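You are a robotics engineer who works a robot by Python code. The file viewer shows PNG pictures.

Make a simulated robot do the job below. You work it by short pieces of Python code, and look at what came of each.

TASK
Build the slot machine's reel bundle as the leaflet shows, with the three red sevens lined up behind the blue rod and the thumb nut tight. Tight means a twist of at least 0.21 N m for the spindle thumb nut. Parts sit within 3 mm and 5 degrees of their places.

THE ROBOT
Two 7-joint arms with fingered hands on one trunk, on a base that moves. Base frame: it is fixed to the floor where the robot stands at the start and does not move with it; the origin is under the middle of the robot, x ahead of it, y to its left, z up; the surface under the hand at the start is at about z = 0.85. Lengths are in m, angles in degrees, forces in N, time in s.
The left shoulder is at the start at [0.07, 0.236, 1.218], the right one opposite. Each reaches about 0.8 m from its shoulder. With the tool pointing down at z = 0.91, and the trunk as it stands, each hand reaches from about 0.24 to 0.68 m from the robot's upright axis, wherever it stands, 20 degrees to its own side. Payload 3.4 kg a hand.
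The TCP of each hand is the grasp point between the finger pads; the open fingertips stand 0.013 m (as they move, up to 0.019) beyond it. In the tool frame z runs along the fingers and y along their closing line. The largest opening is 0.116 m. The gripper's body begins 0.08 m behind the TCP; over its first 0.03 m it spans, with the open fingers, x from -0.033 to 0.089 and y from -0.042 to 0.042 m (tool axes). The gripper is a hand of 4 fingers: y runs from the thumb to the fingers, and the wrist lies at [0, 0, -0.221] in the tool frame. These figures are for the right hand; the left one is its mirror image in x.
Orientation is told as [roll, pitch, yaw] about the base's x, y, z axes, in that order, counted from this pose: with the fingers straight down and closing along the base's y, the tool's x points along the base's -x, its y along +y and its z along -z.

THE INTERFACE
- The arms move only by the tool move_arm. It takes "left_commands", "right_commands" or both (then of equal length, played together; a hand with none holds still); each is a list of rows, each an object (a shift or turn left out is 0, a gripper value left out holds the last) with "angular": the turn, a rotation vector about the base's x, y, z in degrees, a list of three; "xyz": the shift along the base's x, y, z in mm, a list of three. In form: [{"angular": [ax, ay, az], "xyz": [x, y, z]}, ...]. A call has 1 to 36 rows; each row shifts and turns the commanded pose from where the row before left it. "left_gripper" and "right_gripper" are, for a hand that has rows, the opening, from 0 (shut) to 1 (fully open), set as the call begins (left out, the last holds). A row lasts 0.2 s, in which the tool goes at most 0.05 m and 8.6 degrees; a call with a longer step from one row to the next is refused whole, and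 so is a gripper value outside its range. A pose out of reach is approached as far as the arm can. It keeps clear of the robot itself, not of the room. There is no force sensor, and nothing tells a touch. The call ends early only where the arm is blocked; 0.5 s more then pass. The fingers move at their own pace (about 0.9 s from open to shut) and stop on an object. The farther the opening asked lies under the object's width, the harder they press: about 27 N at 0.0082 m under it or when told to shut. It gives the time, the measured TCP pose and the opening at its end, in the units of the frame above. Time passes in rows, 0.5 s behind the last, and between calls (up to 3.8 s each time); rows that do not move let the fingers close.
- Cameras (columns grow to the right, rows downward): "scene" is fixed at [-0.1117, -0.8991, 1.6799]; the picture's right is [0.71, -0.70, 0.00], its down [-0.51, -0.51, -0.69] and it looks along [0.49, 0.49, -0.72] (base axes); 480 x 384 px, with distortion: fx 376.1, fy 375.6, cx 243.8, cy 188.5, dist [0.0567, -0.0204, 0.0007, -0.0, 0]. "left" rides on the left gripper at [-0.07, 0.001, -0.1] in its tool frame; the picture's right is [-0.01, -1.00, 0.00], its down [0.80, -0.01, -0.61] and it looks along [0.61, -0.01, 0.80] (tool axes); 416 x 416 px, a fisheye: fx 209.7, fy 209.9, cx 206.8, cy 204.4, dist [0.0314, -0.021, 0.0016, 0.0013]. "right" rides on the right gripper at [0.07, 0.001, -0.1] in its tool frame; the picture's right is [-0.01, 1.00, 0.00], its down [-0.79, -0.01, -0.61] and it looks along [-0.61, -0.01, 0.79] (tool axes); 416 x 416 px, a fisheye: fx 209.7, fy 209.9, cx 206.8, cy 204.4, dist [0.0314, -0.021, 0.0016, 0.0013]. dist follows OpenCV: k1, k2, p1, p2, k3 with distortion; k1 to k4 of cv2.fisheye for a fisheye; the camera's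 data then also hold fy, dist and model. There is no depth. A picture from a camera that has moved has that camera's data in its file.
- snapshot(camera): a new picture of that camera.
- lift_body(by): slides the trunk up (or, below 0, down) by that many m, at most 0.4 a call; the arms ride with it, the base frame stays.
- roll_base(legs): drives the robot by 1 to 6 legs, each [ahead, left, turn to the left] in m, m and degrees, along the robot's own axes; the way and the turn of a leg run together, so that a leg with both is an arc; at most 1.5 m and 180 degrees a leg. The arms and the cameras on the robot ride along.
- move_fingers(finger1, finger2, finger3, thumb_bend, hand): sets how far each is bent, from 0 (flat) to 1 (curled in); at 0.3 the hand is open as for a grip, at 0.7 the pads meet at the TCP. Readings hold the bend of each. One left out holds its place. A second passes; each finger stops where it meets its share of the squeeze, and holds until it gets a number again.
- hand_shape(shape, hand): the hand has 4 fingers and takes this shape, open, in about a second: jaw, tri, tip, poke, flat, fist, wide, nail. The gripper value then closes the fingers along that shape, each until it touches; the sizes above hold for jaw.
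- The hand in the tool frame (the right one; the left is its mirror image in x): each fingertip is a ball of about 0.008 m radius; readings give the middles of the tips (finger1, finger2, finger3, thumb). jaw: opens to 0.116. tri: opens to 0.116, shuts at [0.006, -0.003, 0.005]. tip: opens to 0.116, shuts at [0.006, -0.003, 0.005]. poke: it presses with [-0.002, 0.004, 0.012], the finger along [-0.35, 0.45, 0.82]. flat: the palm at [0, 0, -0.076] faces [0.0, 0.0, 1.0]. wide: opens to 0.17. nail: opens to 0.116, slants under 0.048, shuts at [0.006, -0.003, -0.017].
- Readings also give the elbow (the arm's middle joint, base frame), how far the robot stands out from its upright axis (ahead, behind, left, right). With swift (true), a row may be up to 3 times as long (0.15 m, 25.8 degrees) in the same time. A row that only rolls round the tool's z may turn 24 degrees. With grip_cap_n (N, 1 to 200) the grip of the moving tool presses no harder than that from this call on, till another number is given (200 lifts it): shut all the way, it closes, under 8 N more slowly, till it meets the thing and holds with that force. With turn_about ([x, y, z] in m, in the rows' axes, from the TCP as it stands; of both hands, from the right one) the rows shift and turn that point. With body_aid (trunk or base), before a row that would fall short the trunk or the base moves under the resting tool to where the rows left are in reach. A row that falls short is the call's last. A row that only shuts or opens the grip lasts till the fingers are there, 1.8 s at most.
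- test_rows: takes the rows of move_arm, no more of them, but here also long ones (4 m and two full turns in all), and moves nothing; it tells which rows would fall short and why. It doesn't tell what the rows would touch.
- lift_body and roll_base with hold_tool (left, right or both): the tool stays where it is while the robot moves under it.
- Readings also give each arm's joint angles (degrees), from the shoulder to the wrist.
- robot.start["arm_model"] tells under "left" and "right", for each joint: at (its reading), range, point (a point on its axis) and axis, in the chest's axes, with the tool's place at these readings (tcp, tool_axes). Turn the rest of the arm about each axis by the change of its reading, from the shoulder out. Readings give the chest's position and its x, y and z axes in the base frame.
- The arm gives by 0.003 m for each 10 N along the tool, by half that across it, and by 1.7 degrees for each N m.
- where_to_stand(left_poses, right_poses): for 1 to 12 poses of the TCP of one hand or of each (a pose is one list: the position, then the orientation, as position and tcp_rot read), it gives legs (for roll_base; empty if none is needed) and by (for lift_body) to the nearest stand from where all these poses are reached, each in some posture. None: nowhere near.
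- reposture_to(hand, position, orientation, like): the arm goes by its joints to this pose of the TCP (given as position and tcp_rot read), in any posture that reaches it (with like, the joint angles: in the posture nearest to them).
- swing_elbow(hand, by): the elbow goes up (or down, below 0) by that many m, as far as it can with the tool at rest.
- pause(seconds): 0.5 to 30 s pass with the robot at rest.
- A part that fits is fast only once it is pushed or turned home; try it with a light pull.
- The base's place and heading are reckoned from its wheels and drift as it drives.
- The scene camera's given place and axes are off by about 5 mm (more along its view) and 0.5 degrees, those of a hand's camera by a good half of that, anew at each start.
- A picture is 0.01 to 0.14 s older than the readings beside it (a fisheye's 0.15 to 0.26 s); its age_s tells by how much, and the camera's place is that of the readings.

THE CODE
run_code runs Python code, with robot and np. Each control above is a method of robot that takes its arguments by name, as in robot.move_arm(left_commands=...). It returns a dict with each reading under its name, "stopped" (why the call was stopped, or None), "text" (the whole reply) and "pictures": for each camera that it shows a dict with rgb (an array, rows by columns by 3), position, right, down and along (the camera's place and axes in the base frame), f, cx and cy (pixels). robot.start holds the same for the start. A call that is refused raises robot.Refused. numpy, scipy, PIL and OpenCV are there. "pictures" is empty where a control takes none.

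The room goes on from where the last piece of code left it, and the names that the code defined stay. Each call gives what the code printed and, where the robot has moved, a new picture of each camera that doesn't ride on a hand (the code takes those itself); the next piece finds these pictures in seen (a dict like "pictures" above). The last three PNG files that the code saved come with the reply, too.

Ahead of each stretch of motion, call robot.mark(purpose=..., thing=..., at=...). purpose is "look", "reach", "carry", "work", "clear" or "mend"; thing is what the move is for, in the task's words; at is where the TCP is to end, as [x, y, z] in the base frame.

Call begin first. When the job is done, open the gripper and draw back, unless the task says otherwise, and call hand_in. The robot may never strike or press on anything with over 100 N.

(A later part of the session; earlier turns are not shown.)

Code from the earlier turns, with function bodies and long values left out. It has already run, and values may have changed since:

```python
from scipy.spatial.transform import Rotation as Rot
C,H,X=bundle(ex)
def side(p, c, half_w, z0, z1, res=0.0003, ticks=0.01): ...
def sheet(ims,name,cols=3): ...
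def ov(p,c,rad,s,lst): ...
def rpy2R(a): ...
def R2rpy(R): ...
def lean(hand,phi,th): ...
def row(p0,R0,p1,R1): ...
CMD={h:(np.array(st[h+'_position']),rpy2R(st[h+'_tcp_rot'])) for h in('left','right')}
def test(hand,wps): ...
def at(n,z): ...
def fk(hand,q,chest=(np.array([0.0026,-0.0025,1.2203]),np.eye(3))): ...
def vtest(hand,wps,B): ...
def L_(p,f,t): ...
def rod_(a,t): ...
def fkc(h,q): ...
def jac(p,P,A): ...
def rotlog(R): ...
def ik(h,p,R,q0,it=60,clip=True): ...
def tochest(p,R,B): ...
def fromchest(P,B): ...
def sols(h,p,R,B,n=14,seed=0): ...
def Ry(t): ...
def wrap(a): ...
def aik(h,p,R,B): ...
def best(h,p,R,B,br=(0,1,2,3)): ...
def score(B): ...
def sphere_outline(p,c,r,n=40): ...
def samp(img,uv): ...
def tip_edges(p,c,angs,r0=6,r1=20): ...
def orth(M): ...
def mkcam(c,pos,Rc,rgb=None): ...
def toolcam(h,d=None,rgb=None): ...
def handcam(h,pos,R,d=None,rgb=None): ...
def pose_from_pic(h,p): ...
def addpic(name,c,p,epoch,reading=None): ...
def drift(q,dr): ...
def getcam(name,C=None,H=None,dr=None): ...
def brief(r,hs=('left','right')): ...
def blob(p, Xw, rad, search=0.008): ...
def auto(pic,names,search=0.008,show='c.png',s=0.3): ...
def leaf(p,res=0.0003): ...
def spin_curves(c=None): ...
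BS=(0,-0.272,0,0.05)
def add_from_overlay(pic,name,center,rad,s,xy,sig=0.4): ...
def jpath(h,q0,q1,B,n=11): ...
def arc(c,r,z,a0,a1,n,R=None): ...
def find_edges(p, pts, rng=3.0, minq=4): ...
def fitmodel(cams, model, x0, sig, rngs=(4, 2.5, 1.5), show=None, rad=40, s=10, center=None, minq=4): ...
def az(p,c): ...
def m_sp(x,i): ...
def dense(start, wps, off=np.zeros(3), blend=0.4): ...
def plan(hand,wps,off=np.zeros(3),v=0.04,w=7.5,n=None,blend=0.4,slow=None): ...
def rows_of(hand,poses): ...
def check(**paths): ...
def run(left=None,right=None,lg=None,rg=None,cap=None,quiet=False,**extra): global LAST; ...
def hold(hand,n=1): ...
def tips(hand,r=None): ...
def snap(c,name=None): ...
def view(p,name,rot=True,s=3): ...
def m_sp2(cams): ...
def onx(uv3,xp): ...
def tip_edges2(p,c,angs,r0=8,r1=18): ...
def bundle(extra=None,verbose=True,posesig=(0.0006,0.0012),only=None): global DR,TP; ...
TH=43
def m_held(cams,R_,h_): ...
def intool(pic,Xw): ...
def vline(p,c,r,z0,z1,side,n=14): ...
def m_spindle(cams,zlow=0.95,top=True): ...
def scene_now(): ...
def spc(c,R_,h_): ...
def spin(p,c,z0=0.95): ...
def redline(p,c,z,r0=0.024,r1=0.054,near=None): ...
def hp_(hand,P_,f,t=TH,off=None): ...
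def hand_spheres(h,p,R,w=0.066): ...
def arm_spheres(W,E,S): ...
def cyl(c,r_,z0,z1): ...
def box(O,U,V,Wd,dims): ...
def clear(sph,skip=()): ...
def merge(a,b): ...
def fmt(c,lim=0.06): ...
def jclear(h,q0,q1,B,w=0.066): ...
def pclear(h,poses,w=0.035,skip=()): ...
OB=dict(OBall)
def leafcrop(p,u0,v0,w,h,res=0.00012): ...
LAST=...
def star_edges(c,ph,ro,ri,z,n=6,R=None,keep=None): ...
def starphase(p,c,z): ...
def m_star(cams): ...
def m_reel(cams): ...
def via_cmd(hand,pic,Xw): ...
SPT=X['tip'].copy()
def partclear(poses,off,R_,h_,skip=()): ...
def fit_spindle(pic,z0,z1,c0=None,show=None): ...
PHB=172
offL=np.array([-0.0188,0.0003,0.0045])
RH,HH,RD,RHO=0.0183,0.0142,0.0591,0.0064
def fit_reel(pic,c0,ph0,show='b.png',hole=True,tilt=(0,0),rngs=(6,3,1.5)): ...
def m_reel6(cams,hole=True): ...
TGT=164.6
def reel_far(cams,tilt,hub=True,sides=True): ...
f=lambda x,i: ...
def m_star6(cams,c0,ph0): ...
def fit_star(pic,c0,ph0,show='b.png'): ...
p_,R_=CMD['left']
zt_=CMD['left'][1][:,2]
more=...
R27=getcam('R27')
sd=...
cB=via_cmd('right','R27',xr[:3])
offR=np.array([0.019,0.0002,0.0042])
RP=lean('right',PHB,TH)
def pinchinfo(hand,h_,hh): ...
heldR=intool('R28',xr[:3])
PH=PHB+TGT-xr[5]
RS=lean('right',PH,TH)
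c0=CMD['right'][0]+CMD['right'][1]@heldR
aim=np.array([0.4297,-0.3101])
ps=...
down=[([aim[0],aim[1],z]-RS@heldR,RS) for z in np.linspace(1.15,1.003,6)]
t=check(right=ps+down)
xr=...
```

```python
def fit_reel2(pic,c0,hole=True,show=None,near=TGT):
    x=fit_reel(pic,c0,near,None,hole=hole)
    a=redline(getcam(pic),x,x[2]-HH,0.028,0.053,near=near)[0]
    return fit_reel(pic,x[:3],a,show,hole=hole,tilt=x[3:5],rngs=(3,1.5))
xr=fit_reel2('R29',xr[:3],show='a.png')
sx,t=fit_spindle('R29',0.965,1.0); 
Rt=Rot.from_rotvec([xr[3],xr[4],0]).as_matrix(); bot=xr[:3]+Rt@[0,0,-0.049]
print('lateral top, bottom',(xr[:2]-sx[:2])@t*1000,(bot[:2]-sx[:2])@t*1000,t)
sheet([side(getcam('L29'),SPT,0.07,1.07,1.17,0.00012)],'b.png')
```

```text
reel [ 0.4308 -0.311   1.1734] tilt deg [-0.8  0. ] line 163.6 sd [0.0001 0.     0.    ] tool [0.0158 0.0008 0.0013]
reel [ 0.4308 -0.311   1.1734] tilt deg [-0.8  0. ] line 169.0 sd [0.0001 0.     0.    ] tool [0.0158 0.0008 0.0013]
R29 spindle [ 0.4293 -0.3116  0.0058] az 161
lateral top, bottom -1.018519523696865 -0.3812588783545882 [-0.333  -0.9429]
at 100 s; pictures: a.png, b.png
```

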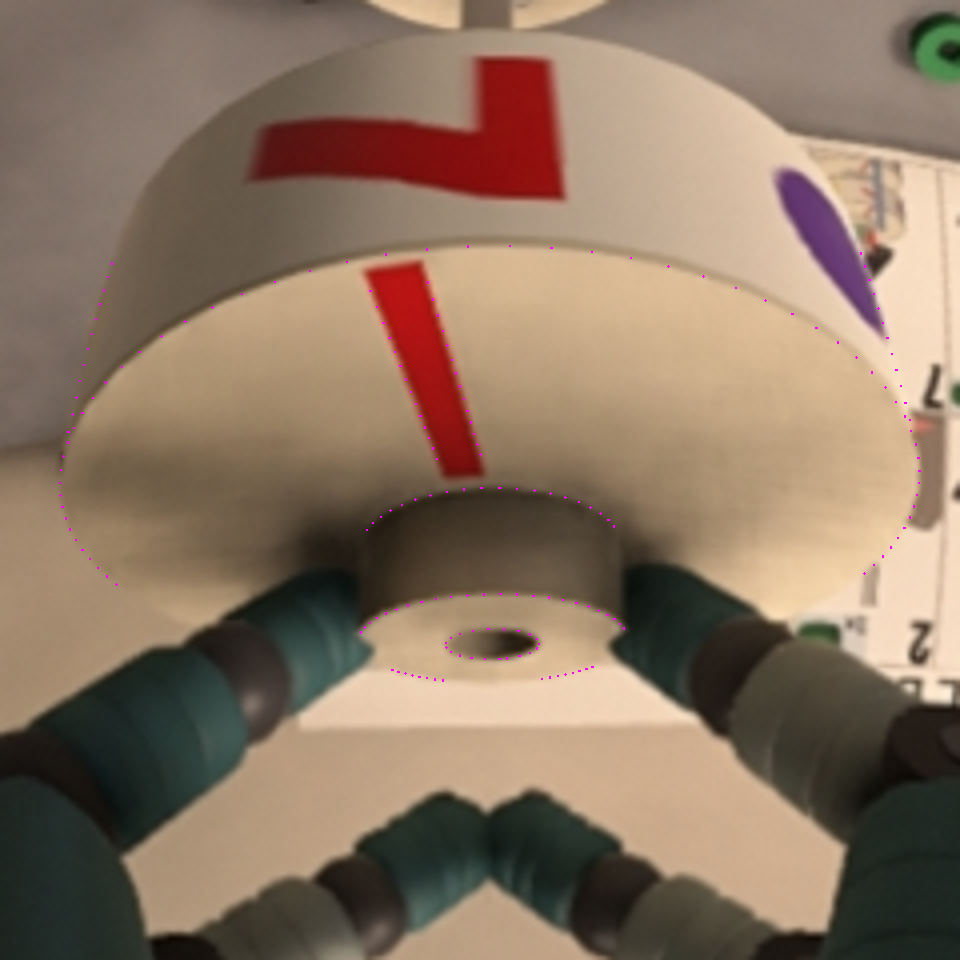

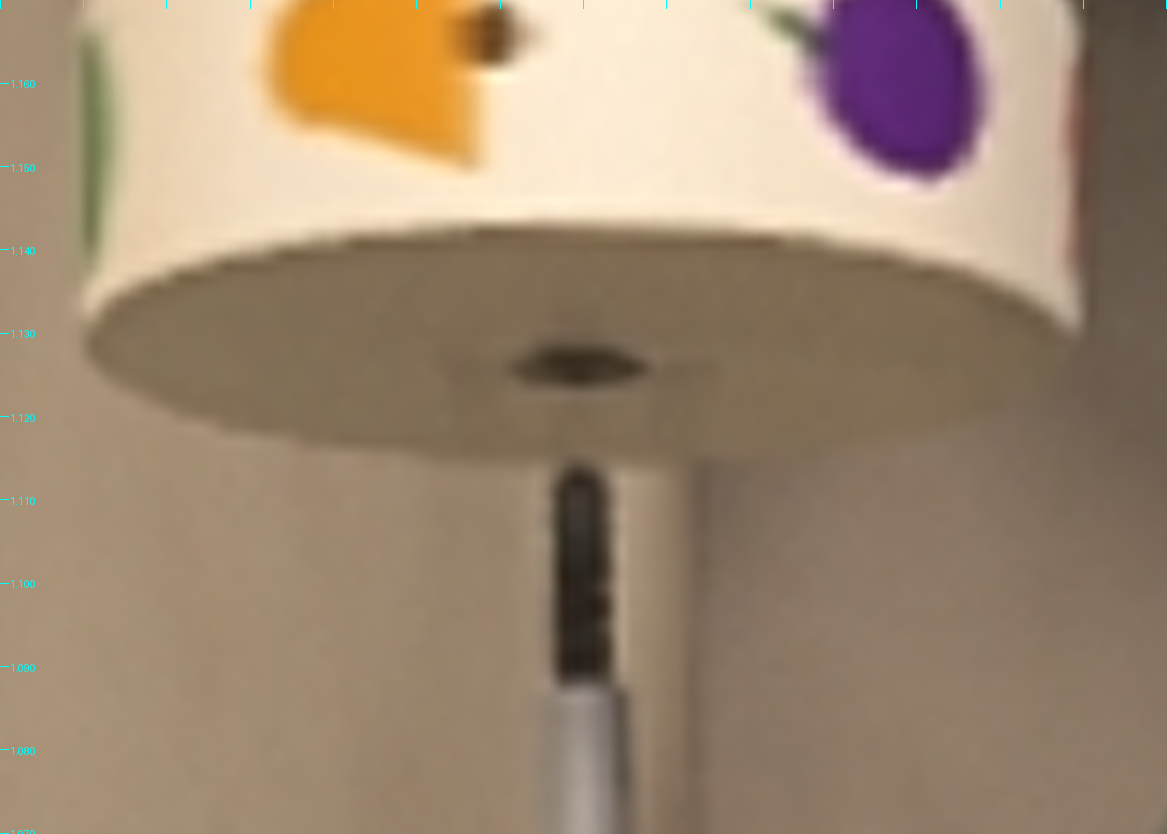

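```python
heldR=intool('R29',xr[:3]); cur=CMD['right'][0]+CMD['right'][1]@heldR
aim=cur[:2]+[-0.0003,-0.0008]
RS=Rot.from_euler('z',TGT-xr[5],degrees=True).as_matrix()@Rot.from_euler('x',0.6,degrees=True).as_matrix()@CMD['right'][1]
ps=plan('right',[([aim[0],aim[1],1.162],RS,0.1),([aim[0],aim[1],1.135],RS,0.1),([aim[0],aim[1],1.125],RS)],heldR,v=0.010,w=2.5,slow=((0,0.008),(0.01,0.005)))
down=[([aim[0],aim[1],z]-RS@heldR,RS) for z in np.linspace(1.11,1.003,6)]
t=check(right=ps+down); print(t)
if 'every row' in t:
    r=run(right=ps); snap('right','R30'); snap('left','L30')
    xr=fit_reel2('R30',CMD['right'][0]+CMD['right'][1]@heldR)
    sheet([side(getcam('L30'),SPT,0.07,1.02,1.12,0.00012)],'b.png')
    if np.linalg.norm(intool('R30',xr[:3])-heldR)<0.002 and LAST['right_position'][2]-CMD['right'][0][2]<0.0025:
        ps=plan('right',[([aim[0],aim[1],1.04],RS)],heldR,v=0.016,slow=((0.01,0.008),(0.0,0.01)))
        r=run(right=ps); view(snap('right','R31'),'a.png'); xr=fit_reel2('R31',CMD['right'][0]+CMD['right'][1]@heldR,hole=False)
```

```text
every row is in reach
right rows 8 err mm [1.3 0.3 0.6] deg [-0.   0.1  0. ] open 0.0284 q [115.4, 15.7, -103.1, 120.2, 72.9, -97.1, 35.1] chest z 1.269
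reel [ 0.4305 -0.3108  1.1248] tilt deg [0.1 0.1] line 164.5 sd [0.0001 0.     0.    ] tool [0.0158 0.0008 0.0012]
reel [ 0.4306 -0.3108  1.1248] tilt deg [0.1 0.1] line 164.5 sd [0.0001 0.     0.    ] tool [0.0158 0.0008 0.0013]
right rows 8 err mm [-0.1 -1.1 -0.2] deg [0.1 0.1 0.1] open 0.0284 q [107.6, 11.4, -112.9, 119.6, 62.7, -92.7, 43.1] chest z 1.2672
reel [ 0.4298 -0.3111  1.0395] tilt deg [0.2 0.4] line 165.7 sd [0.0001 0.0001 0.    ] tool [0.0157 0.0006 0.0013]
reel [ 0.4298 -0.3111  1.0395] tilt deg [0.2 0.4] line 165.7 sd [0.0001 0.0001 0.    ] tool [0.0157 0.0006 0.0013]
at 104 s; pictures: scene, b.png, a.png
```

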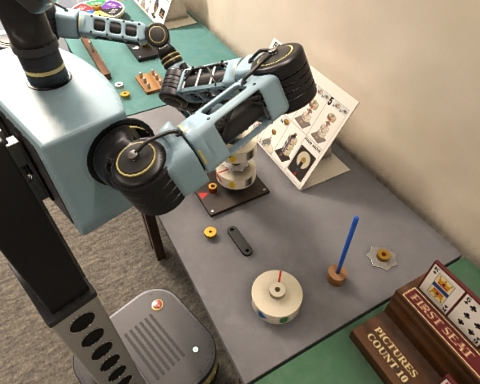

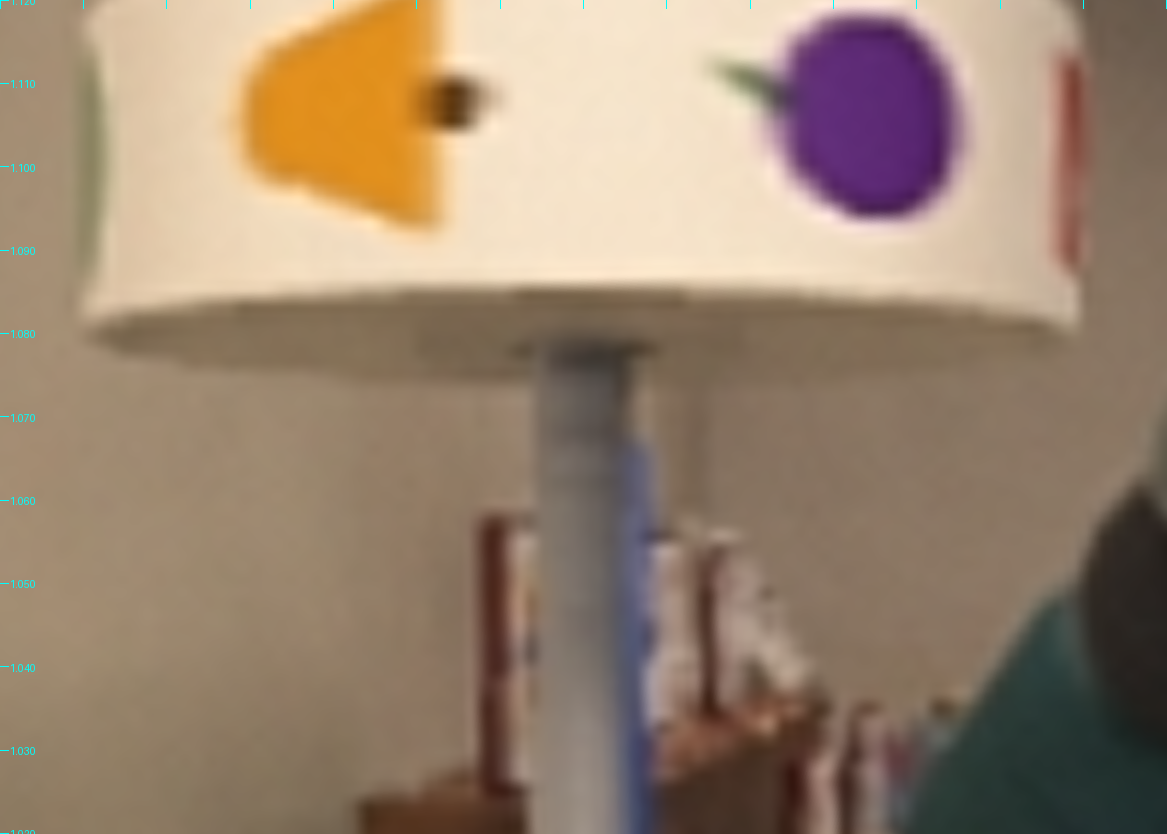

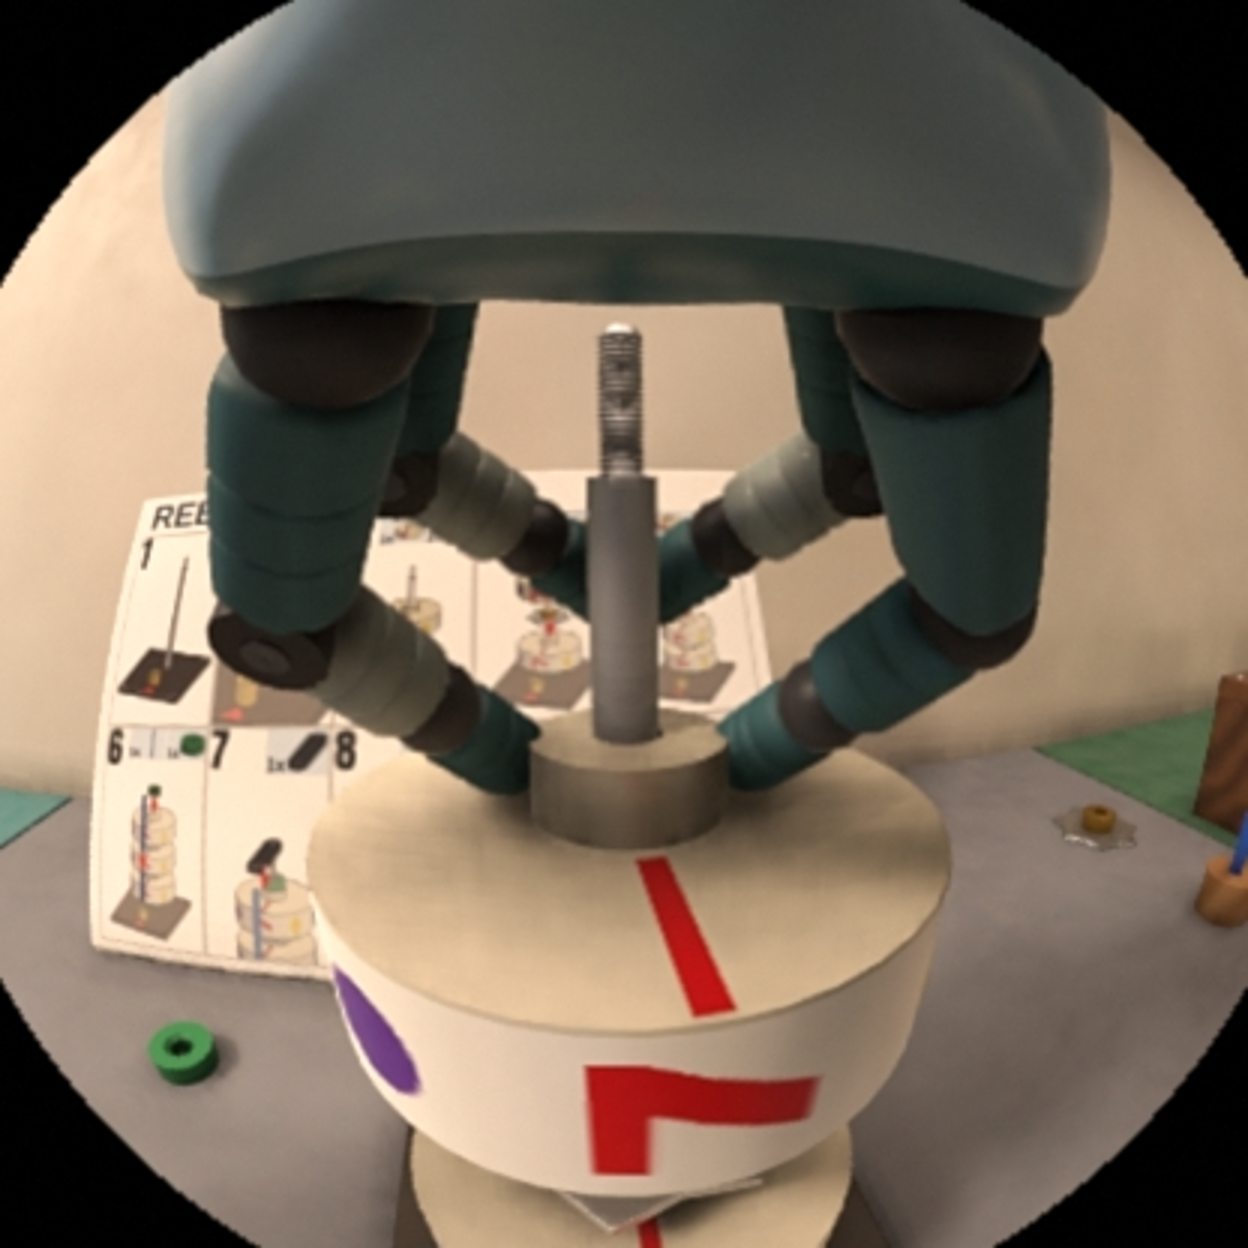

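```python
heldR=intool('R31',xr[:3]); cur=CMD['right'][0]+CMD['right'][1]@heldR
RS=Rot.from_euler('z',TGT-xr[5]-0.3,degrees=True).as_matrix()@CMD['right'][1]
ps=plan('right',[([cur[0],cur[1],1.0035],RS)],heldR,v=0.014,slow=((0,0.012),(0.005,0.005)))
r=run(right=ps); snap('right','R32'); xr=fit_reel2('R32',CMD['right'][0]+CMD['right'][1]@heldR,hole=False)
snap('left','L32'); sheet([side(getcam('L32'),SPT,0.09,0.85,1.03,0.00018)],'b.png')
```

```text
right rows 5 err mm [-0.8  0.2  2.8] deg [-0.1 -0.2 -0.3] open 0.0276 q [103.8, 8.7, -116.9, 116.8, 59.3, -91.5, 47.0] chest z 1.2687
reel [ 0.4296 -0.3106  1.0047] tilt deg [ 0.2 -0.3] line 164.1 sd [0.0001 0.0001 0.0001] tool [0.016  0.0009 0.0009]
reel [ 0.4296 -0.3106  1.0046] tilt deg [ 0.4 -0.1] line 164.0 sd [0.0001 0.0001 0.0001] tool [0.016  0.0009 0.0011]
at 106 s; pictures: scene, b.png
```

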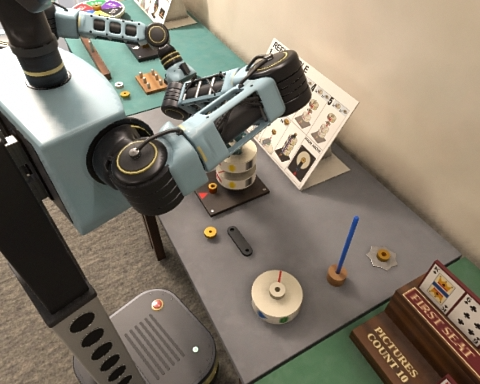

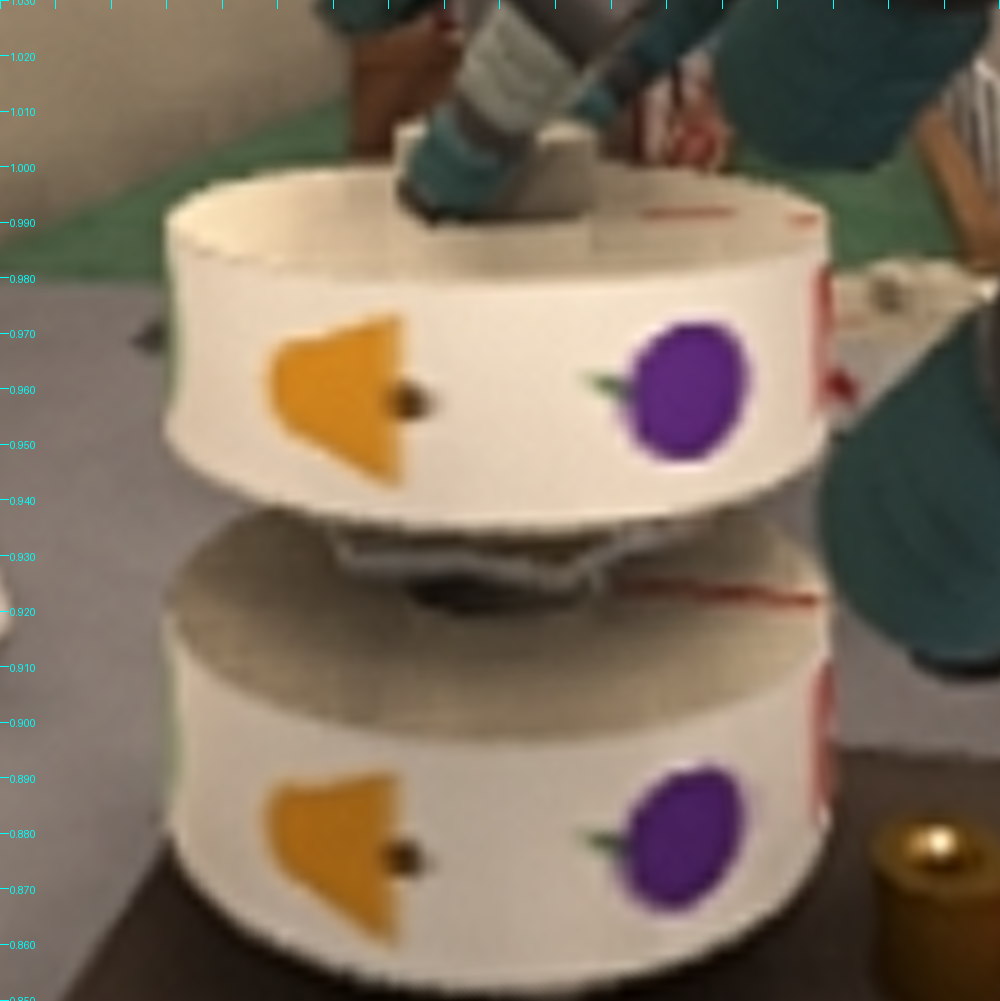

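```python
robot.mark(purpose='clear',thing='second reel',at=[0.375,-0.29,1.09])
r=run(right=hold('right',3),rg=0.45,cap=200); print(tips('right'),r['right_elbow'])
snap('right','R33'); xr=fit_reel2('R33',xr[:3],hole=False)
OB['stack']=cyl(SPT,0.059,0.86,0.9905); OB.pop('star',None)
def swivel(h,p,R,e,B):
    Q,m,E,W,S=aik(h,p,R,B); j=np.linalg.norm(E-np.array(e),axis=1).argmin(); return j,np.linalg.norm(E[j]-e)
print('now',swivel('right',*CMD['right'],r['right_elbow'],BS),'at reelB',swivel('right',*hp_('right',at('reelB',0.938),172),[0.2219,-0.7354,1.2617],BS))
for f in(85,95,110):
    p,R=hp_('right',at('star2',0.863),f); Q,m,E,W,S=aik('right',p,R,BS)
    for j in(34,37,40,43,46): print(f,j,np.round(Q[0,j]),int(m[0,j]),np.round(E[j],2),fmt(clear(arm_spheres(W,E[j],S)+hand_spheres('right',p,R,0.033),('table',)),0.07))
```

```text
right rows 3 err mm [-0.5 -0.   1.7] deg [-0.1 -0.1 -0.4] open 0.0295 q [103.8, 8.7, -116.9, 116.9, 59.3, -91.5, 47.1] chest z 1.2686
[[ 0.0193  0.0239  0.0026]
 [-0.0188  0.0068  0.0003]
 [-0.019  -0.007  -0.0004]
 [ 0.0175 -0.0223  0.0035]] [0.3387, -0.5218, 1.3217]
reel [ 0.4295 -0.3107  1.0052] tilt deg [0.2 0.5] line 165.9 sd [0.0001 0.0001 0.    ] tool [0.015  0.0006 0.0005]
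reel [ 0.4295 -0.3107  1.0052] tilt deg [0.2 0.5] line 165.9 sd [0.0001 0.     0.    ] tool [0.015  0.0006 0.0005]
now (np.int64(41), np.float64(0.0024430792746543565)) at reelB (np.int64(42), np.float64(0.0044178023121574685))
85 34 [  95.   26. -160.   61.   93.  -60.   45.] -13 [ 0.32 -0.62  1.26] holder 51 (finger), rod 66 (forearm)
85 37 [  89.   35. -143.   61.   78.  -69.   44.] 4 [ 0.3  -0.65  1.24] rod 49 (forearm), holder 51 (finger)
85 40 [  80.   41. -122.   61.   63.  -77.   41.] 25 [ 0.29 -0.67  1.22] rod 33 (forearm), holder 51 (finger)
85 43 [ 68.  44. -98.  61.  48. -84.  36.] 29 [ 0.27 -0.68  1.19] rod 18 (forearm), holder 51 (finger)
85 46 [ 55.  44. -74.  61.  33. -90.  29.] 25 [ 0.25 -0.68  1.15] rod 11 (forearm), holder 51 (finger)
95 34 [  98.   28. -163.   70.   83.  -55.   47.] -15 [ 0.32 -0.63  1.28] holder 47 (finger), rod 60 (forearm), cards 67 (tip)
95 37 [  93.   38. -145.   70.   70.  -64.   44.] 1 [ 0.3  -0.66  1.26] rod 40 (forearm), holder 47 (finger), cards 67 (tip)
95 40 [  82.   46. -124.   70.   56.  -73.   39.] 23 [ 0.27 -0.69  1.23] rod 22 (forearm), holder 47 (finger), cards 67 (tip)
95 43 [ 67.  50. -98.  70.  43. -81.  33.] 34 [ 0.25 -0.7   1.19] rod 8 (forearm), holder 47 (finger), cards 67 (tip)
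95 46 [ 51.  49. -71.  70.  29. -86.  25.] 28 [ 0.23 -0.7   1.15] rod 5 (forearm), holder 47 (finger), cards 67 (tip)
110 34 [ 103.   32. -166.   81.   67.  -48.   49.] -18 [ 0.3  -0.65  1.3 ] rod 39 (forearm), holder 47 (finger), cards 63 (tip)
110 37 [  97.   44. -149.   81.   56.  -58.   43.] -1 [ 0.28 -0.69  1.27] rod 24 (forearm), holder 47 (finger), cards 63 (tip)
110 40 [  85.   53. -126.   81.   46.  -66.   35.] 20 [ 0.25 -0.71  1.24] rod 11 (forearm), holder 47 (finger), cards 63 (tip)
110 43 [ 65.  57. -97.  81.  35. -74.  26.] 41 [ 0.22 -0.72  1.19] rod 0 (forearm), holder 47 (finger), cards 63 (tip)
110 46 [ 43.  55. -65.  81.  23. -79.  16.] 36 [ 0.2  -0.72  1.15] rod 2 (forearm), holder 47 (finger), cards 63 (tip)
at 108 s; pictures: scene
```

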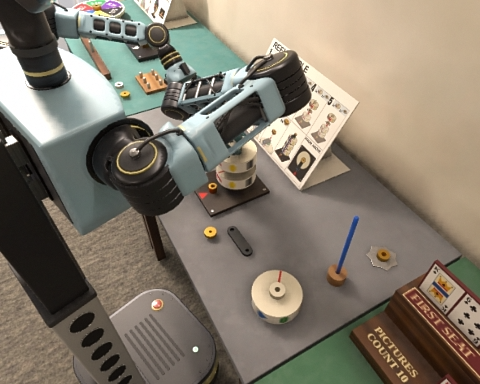

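```python
view(snap('right','R33'),'a.png'); xr=fit_reel2('R33',xr[:3],hole=False); print(LAST['text'][:600])
```

```text
reel [ 0.4296 -0.3107  1.0052] tilt deg [0.2 0.5] line 165.9 sd [0.0001 0.0001 0.    ] tool [0.015  0.0006 0.0005]
reel [ 0.4296 -0.3106  1.0052] tilt deg [0.2 0.5] line 165.9 sd [0.0001 0.0001 0.    ] tool [0.015  0.0007 0.0005]
clock: 107.8
left_position: [0.4544, -0.1234, 1.0274]
left_tcp_rot: [-0.1, 43.1, 92.1]
left_opening: 0.0579
left_shape: tip
left_bend: [0.5, 0.5, 0.5, 0.5]
left_fingertips: [[-0.0188, 0.0374, 0.0059], [0.0185, 0.0373, 0.0046], [0.0188, -0.0367, 0.0047], [-0.0177, -0.0371, 0.0054]]
left_joint angles: [80.8, 66.1, -93.3, 107.0, 120.5, -53.4, -151.8]
left_elbow: [0.2037, 0.2051, 1.2479]
right_position: [0.4388, -0.3161, 1.0168]
right_tcp_rot: [0.7, -42.9, -25.2]
right_opening: 0.0295
right_shape: tip
right_bend: [0.6, 0.71, 0.71, 0.58]
right_fingertips: [[0.0193, 0.0239, 0.0026], [-0.0188, 0.0068
at 108 s; pictures: a.png
```

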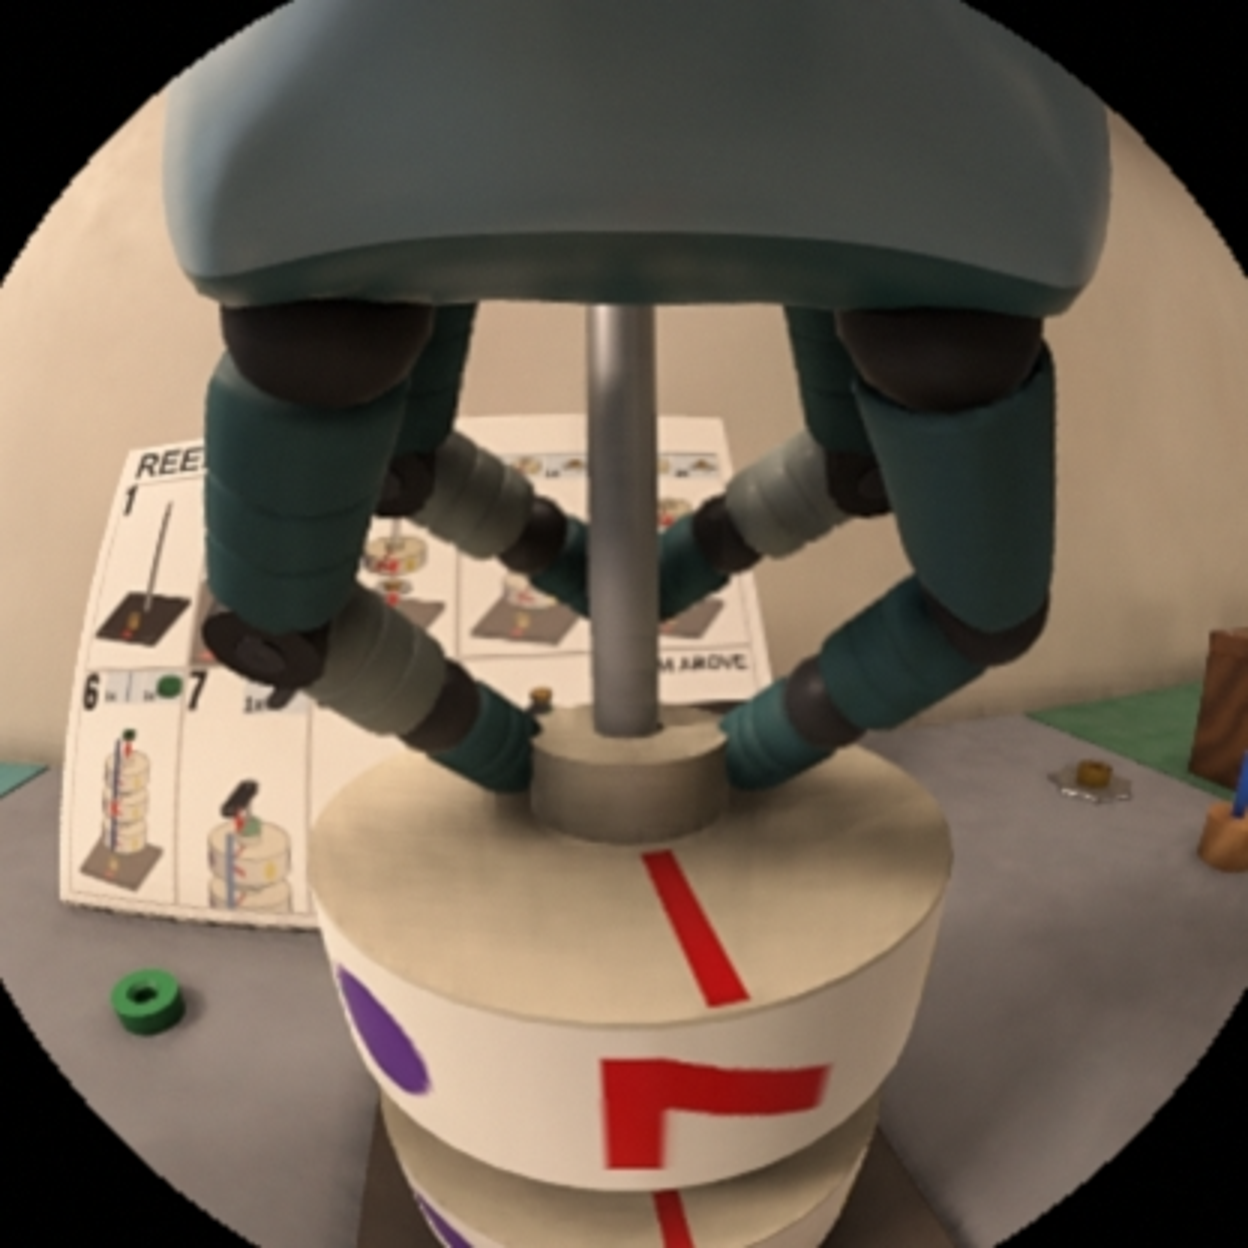

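```python
cur=CMD['right'][0]+CMD['right'][1]@heldR
Rn=Rot.from_euler('z',-0.8,degrees=True).as_matrix()@CMD['right'][1]
r=run(right=[(cur+[0,0,0.0025]-Rn@heldR,Rn)]*4,rg=0.5); print(tips('right'),r['right_bend'])
view(snap('right','R33'),'a.png'); xr=fit_reel2('R33',xr[:3],hole=False)
```

```text
right rows 4 err mm [-2.  -1.5  0.3] deg [-0.   0.2  0.1] open 0.0648 q [103.8, 8.5, -116.7, 116.6, 59.9, -91.9, 47.1] chest z 1.2691
[[ 0.0192  0.039   0.0047]
 [-0.0189  0.0361  0.0039]
 [-0.0191 -0.0364  0.0038]
 [ 0.0188 -0.044   0.0044]] [0.49, 0.51, 0.51, 0.45]
reel [ 0.4296 -0.3106  1.006 ] tilt deg [0.  0.4] line 166.0 sd [0.0001 0.0001 0.0001] tool [0.0155 0.0017 0.0011]
reel [ 0.4296 -0.3106  1.006 ] tilt deg [0.  0.4] line 166.0 sd [0.0001 0.0001 0.0001] tool [0.0154 0.0017 0.0011]
at 109 s; pictures: scene, a.png
```

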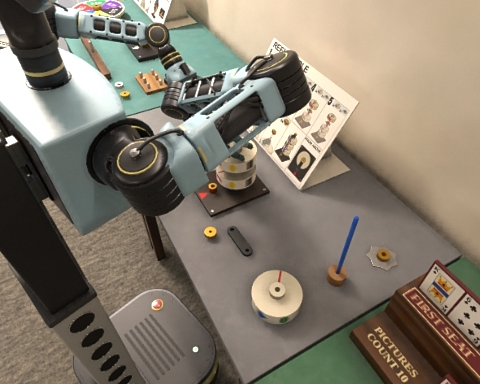

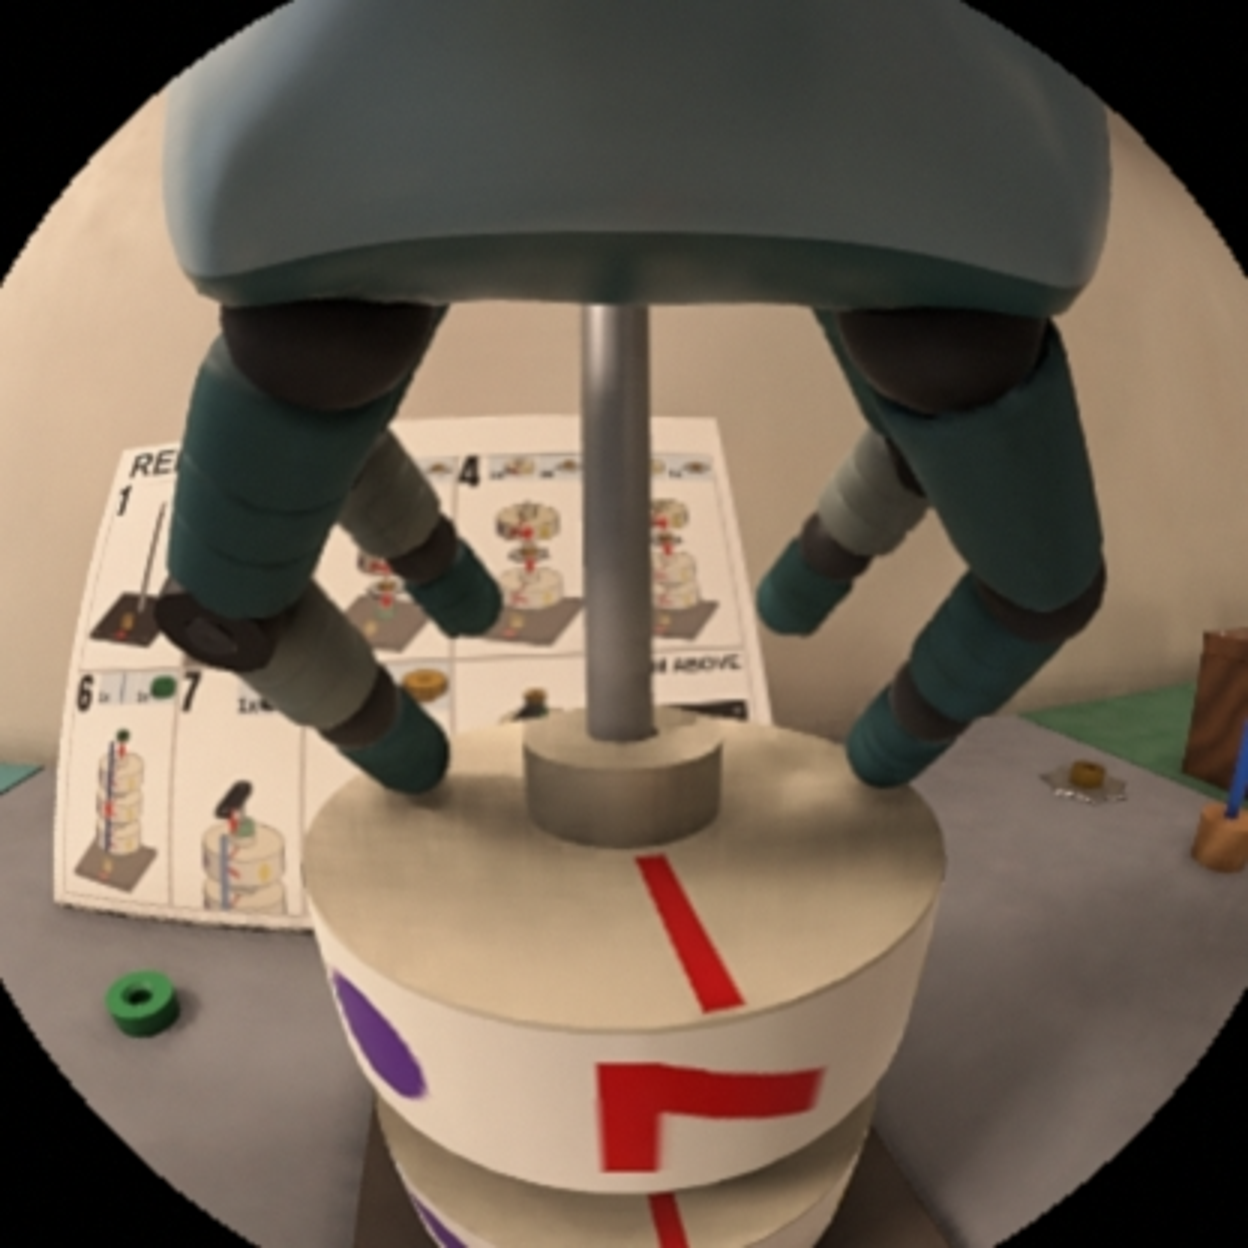

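```python
for dz in(0.10,0.13,0.15):
  B=(0,-0.272,0,dz)
  for f,t in((75,43),(90,43),(105,43),(120,43),(90,35)):
    p,R=hp_('right',at('star2',0.863),f,t); o=aik('right',p,R,B)
    if o is None: print(dz,f,'out'); continue
    Q,m,E,W,S=o
    print(dz,f,t,[(j,int(m[0,j]),int(clear(arm_spheres(W,E[j],S))['rod'][0]*1000)) for j in(38,41,44,47)],np.round(Q[0,41]))
  for nm,(p,R) in dict(star2top=hp_('right',at('tip',1.14),167),reelA=R_(at('reelA',0.893),100,0),reelA2=R_(at('reelA',0.893),130,0),reelAup=R_(at('reelA',1.05),130,0),top=R_(at('tip',1.17),250,0),nut=R_(at('nut',0.86),180,0),link=R_([0.29,-0.47,0.86],77,0),linkP=R_([0.392,-0.30,1.13],165,0),rod=R_(at('rodt',1.08),180,0)).items():
    b=best('right',p,R,B,(0,)); print('   ',nm,int(b[0]),np.round(b[1]) if b[1] is not None else None,end=';')
  print()
```

```text
0.1 75 43 [(38, 11, 66), (41, 11, 58), (44, 11, 53), (47, 11, 50)] [  66.   28. -109.   32.   63.  -76.   36.]
0.1 90 43 [(38, 14, 48), (41, 25, 35), (44, 25, 26), (47, 25, 24)] [  68.   39. -111.   55.   53.  -73.   38.]
0.1 105 43 [(38, 11, 32), (41, 33, 19), (44, 33, 10), (47, 33, 12)] [  69.   47. -112.   68.   43.  -67.   35.]
0.1 120 43 [(38, 9, 9), (41, 35, 0), (44, 39, -2), (47, 39, 2)] [  68.   55. -112.   77.   32.  -59.   29.]
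0.1 90 35 [(38, 14, 40), (41, 26, 25), (44, 26, 14), (47, 26, 8)] [  70.   43. -111.   56.   60.  -68.   32.]
Traceback (most recent call last):
  File "code83", line 9, in <module>
    for nm,(p,R) in dict(star2top=hp_('right',at('tip',1.14),167),reelA=R_(at('reelA',0.893),100,0),reelA2=R_(at('reelA',0.893),130,0),reelAup=R_(at('reelA',1.05),130,0),top=R_(at('tip',1.17),250,0),nut=R_(at('nut',0.86),180,0),link=R_([0.29,-0.47,0.86],77,0),linkP=R_([0.392,-0.30,1.13],165,0),rod=R_(at('rodt',1.08),180,0)).items():
                                                                        ~~^^^^^^^^^^^^^^^^^^^^^^^^^
TypeError: 'numpy.ndarray' object is not callable
at 109 s; pictures: none, as the robot has not moved
```

```python
def Rp(p,f,t): return (np.array(p,float),lean('right',f,t))
def Lp(p,f,t): return (np.array(p,float),lean('left',f,t))
for dz in(0.10,0.125,0.15,0.18):
  B=(0,-0.272,0,dz)
  for f,t in((80,43),(90,43),(105,43)):
    p,R=hp_('right',at('star2',0.863),f,t); o=aik('right',p,R,B)
    if o is None: print(dz,f,'out'); continue
    Q,m,E,W,S=o
    print(dz,f,t,[(j,int(m[0,j]),int(clear(arm_spheres(W,E[j],S))['rod'][0]*1000)) for j in(38,41,44,47)],np.round(Q[0,41]))
  for nm,(p,R) in dict(star2top=hp_('right',at('tip',1.14),167),reelA=Rp(at('reelA',0.893),100,0),reelAup=Rp(at('reelA',1.0),130,0),top=Rp(at('tip',1.17),232,0),nut=Rp(at('nut',0.86),180,0),link=Rp([0.29,-0.47,0.86],77,0),linkP=Rp([0.392,-0.30,1.13],165,0),rod=Rp(at('rodt',1.08),180,0)).items():
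    b=best('right',p,R,B,(0,)); print('   ',nm,int(b[0]),np.round(b[1]) if b[1] is not None else None)
```

```text
0.1 80 43 [(38, 16, 59), (41, 17, 50), (44, 17, 42), (47, 17, 39)] [  67.   32. -110.   41.   60.  -75.   38.]
0.1 90 43 [(38, 14, 48), (41, 25, 35), (44, 25, 26), (47, 25, 24)] [  68.   39. -111.   55.   53.  -73.   38.]
0.1 105 43 [(38, 11, 32), (41, 33, 19), (44, 33, 10), (47, 33, 12)] [  69.   47. -112.   68.   43.  -67.   35.]
    star2top 19 [ 134.    9. -122.  125.   76.  -71.   38.]
    reelA 14 [-50.  46.  20. 129.  44. -81.   6.]
    reelAup 0 [ 118.  -19.  135.  143.  -79.  -49. -157.]
    top 35 [ 117.   22. -108.  100.  114.  -80.  -71.]
    nut 18 [  73.   38. -127.  125.   48.  -63.   13.]
    link 21 [  74.   54. -124.  123.   51.  -59.   96.]
    linkP 35 [ 115.   22. -109.  108.  109.  -75.    5.]
    rod 22 [-22.  83.  23. 111.  84. -93. -72.]
0.125 80 43 [(38, 10, 66), (41, 10, 61), (44, 10, 58), (47, 10, 56)] [  62.   26. -108.   29.   60.  -71.   34.]
0.125 90 43 [(38, 16, 53), (41, 20, 43), (44, 20, 36), (47, 20, 33)] [  64.   35. -110.   47.   53.  -69.   37.]
0.125 105 43 [(38, 14, 36), (41, 29, 25), (44, 29, 17), (47, 29, 18)] [  64.   44. -110.   62.   42.  -64.   35.]
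    star2top 19 [ 135.    3. -127.  124.   75.  -66.   43.]
    reelA 18 [-46.  40.  16. 125.  39. -81.   1.]
    reelAup 3 [ 114.  -17.  138.  141.  -73.  -47. -161.]
    top 37 [ 115.   22. -109.  101.  111.  -77.  -70.]
    nut 23 [  64.   39. -122.  121.   44.  -64.    9.]
    link 25 [  61.   54. -114.  118.   48.  -60.   92.]
    linkP 35 [ 112.   21. -111.  109.  106.  -72.    6.]
    rod 29 [-35.  86.  30. 111.  85. -86. -71.]
0.15 80 out
0.15 90 43 [(38, 14, 60), (41, 14, 53), (44, 14, 48), (47, 14, 47)] [  59.   29. -108.   36.   53.  -65.   34.]
0.15 105 43 [(38, 17, 39), (41, 25, 32), (44, 25, 26), (47, 25, 26)] [  60.   40. -108.   54.   41.  -61.   34.]
    star2top 20 [ 123.    7. -124.  124.   66.  -75.   43.]
    reelA 23 [-42.  34.  14. 121.  35. -81.  -4.]
    reelAup 6 [ 109.  -15.  140.  138.  -67.  -46. -164.]
    top 36 [ 108.   23. -106.  101.  105.  -79.  -68.]
    nut 28 [  55.   40. -116.  116.   40.  -65.    4.]
    link 30 [  57.   52. -113.  114.   46.  -58.   92.]
    linkP 35 [ 105.   22. -108.  109.   99.  -74.    8.]
    rod 31 [-22.  84.  13. 110.  82. -83. -72.]
0.18 80 out
0.18 90 out
0.18 105 43 [(38, 18, 45), (41, 18, 39), (44, 18, 36), (47, 18, 36)] [  55.   34. -106.   43.   41.  -56.   33.]
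    star2top 21 [ 115.    8. -124.  122.   59.  -78.   44.]
    reelA 28 [  49.   84. -110.  115.   49.  -41.   41.]
    reelAup 10 [-53.  46.  25. 134.  48. -84. -23.]
    top 39 [ 105.   23. -108.  102.  101.  -76.  -67.]
    nut 34 [  46.   40. -109.  109.   37.  -64.   -1.]
    link 36 [  45.   51. -103.  107.   42.  -58.   87.]
    linkP 36 [ 102.   21. -110.  108.   96.  -72.    8.]
    rod 36 [ -7.  87.  -8. 108.  82. -76. -71.]
at 109 s; pictures: none, as the robot has not moved
```

```python
robot.mark(purpose='clear',thing='second reel',at=[float(v) for v in CMD['right'][0]+[0,0,0.10]])
r=robot.lift_body(by=0.10); brief(r); LAST=r
for h in CMD: CMD[h]=(CMD[h][0]+[0,0,0.10],CMD[h][1]); print(h,np.array(r[h+'_position'])-CMD[h][0])
BS=(0,-0.272,0,0.15)
view(snap('right','R34'),'a.png'); view(snap('left','L34'),'b.png')
c0=CMD['right'][0]+CMD['right'][1]@offR; zt_=CMD['right'][1][:,2]
PH2=93
ps=plan('right',[(c0+[-0.01,-0.015,0.045],CMD['right'][1]),([0.44,-0.47,1.13],lean('right',140,TH)),([0.51,-0.66,1.0],lean('right',103,TH)),(at('star2',0.915),lean('right',PH2,TH))],offR,v=0.045,slow=((0.01,0.015),(0,0.02)))
more=[hp_('right',at('star2',0.863),PH2),hp_('right',at('star2',0.92),PH2),hp_('right',[0.51,-0.66,1.0],103),hp_('right',[0.455,-0.46,1.16],150),hp_('right',at('tip',1.14),169),hp_('right',at('tip',1.02),169)]
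print(len(ps),pclear('right',ps,0.04)); print(check(right=ps+more))
def armclear(h,poses,js=(38,41,44,47)):
    for j in js:
        c={}
        for p,R in poses:
            Q,m,E,W,S=aik(h,p,R,BS); merge(c,clear(arm_spheres(W,E[j],S)))
        print(' swivel',j,fmt(c,0.08))
armclear('right',ps+more)
```

```text
stopped None clock 110.8
left [0.4559, -0.124, 1.125] [0.0, 43.1, 92.1] open 0.0579 q [81.0, 66.1, -93.4, 106.9, 120.7, -53.5, -151.9] elbow [0.2048, 0.2062, 1.345]
right [0.4385, -0.3165, 1.1154] [0.7, -42.7, -25.5] open 0.0574 q [104.2, 8.2, -117.0, 116.6, 60.1, -91.5, 47.4] elbow [0.3374, -0.5217, 1.421]
chest [0.0017, -0.27, 1.3671] base [0.0006, -0.2702, -0.2]
left [ 0.0002  0.0017 -0.0011]
right [-0.0008 -0.0003 -0.0022]
16 spindle 20 (tip), table 56 (tip), rod 59 (finger)
every row is in reach
 swivel 38 rod 56 (forearm)
 swivel 41 rod 48 (forearm)
 swivel 44 rod 42 (forearm)
 swivel 47 rod 41 (forearm)
at 111 s; pictures: scene, a.png, b.png
```

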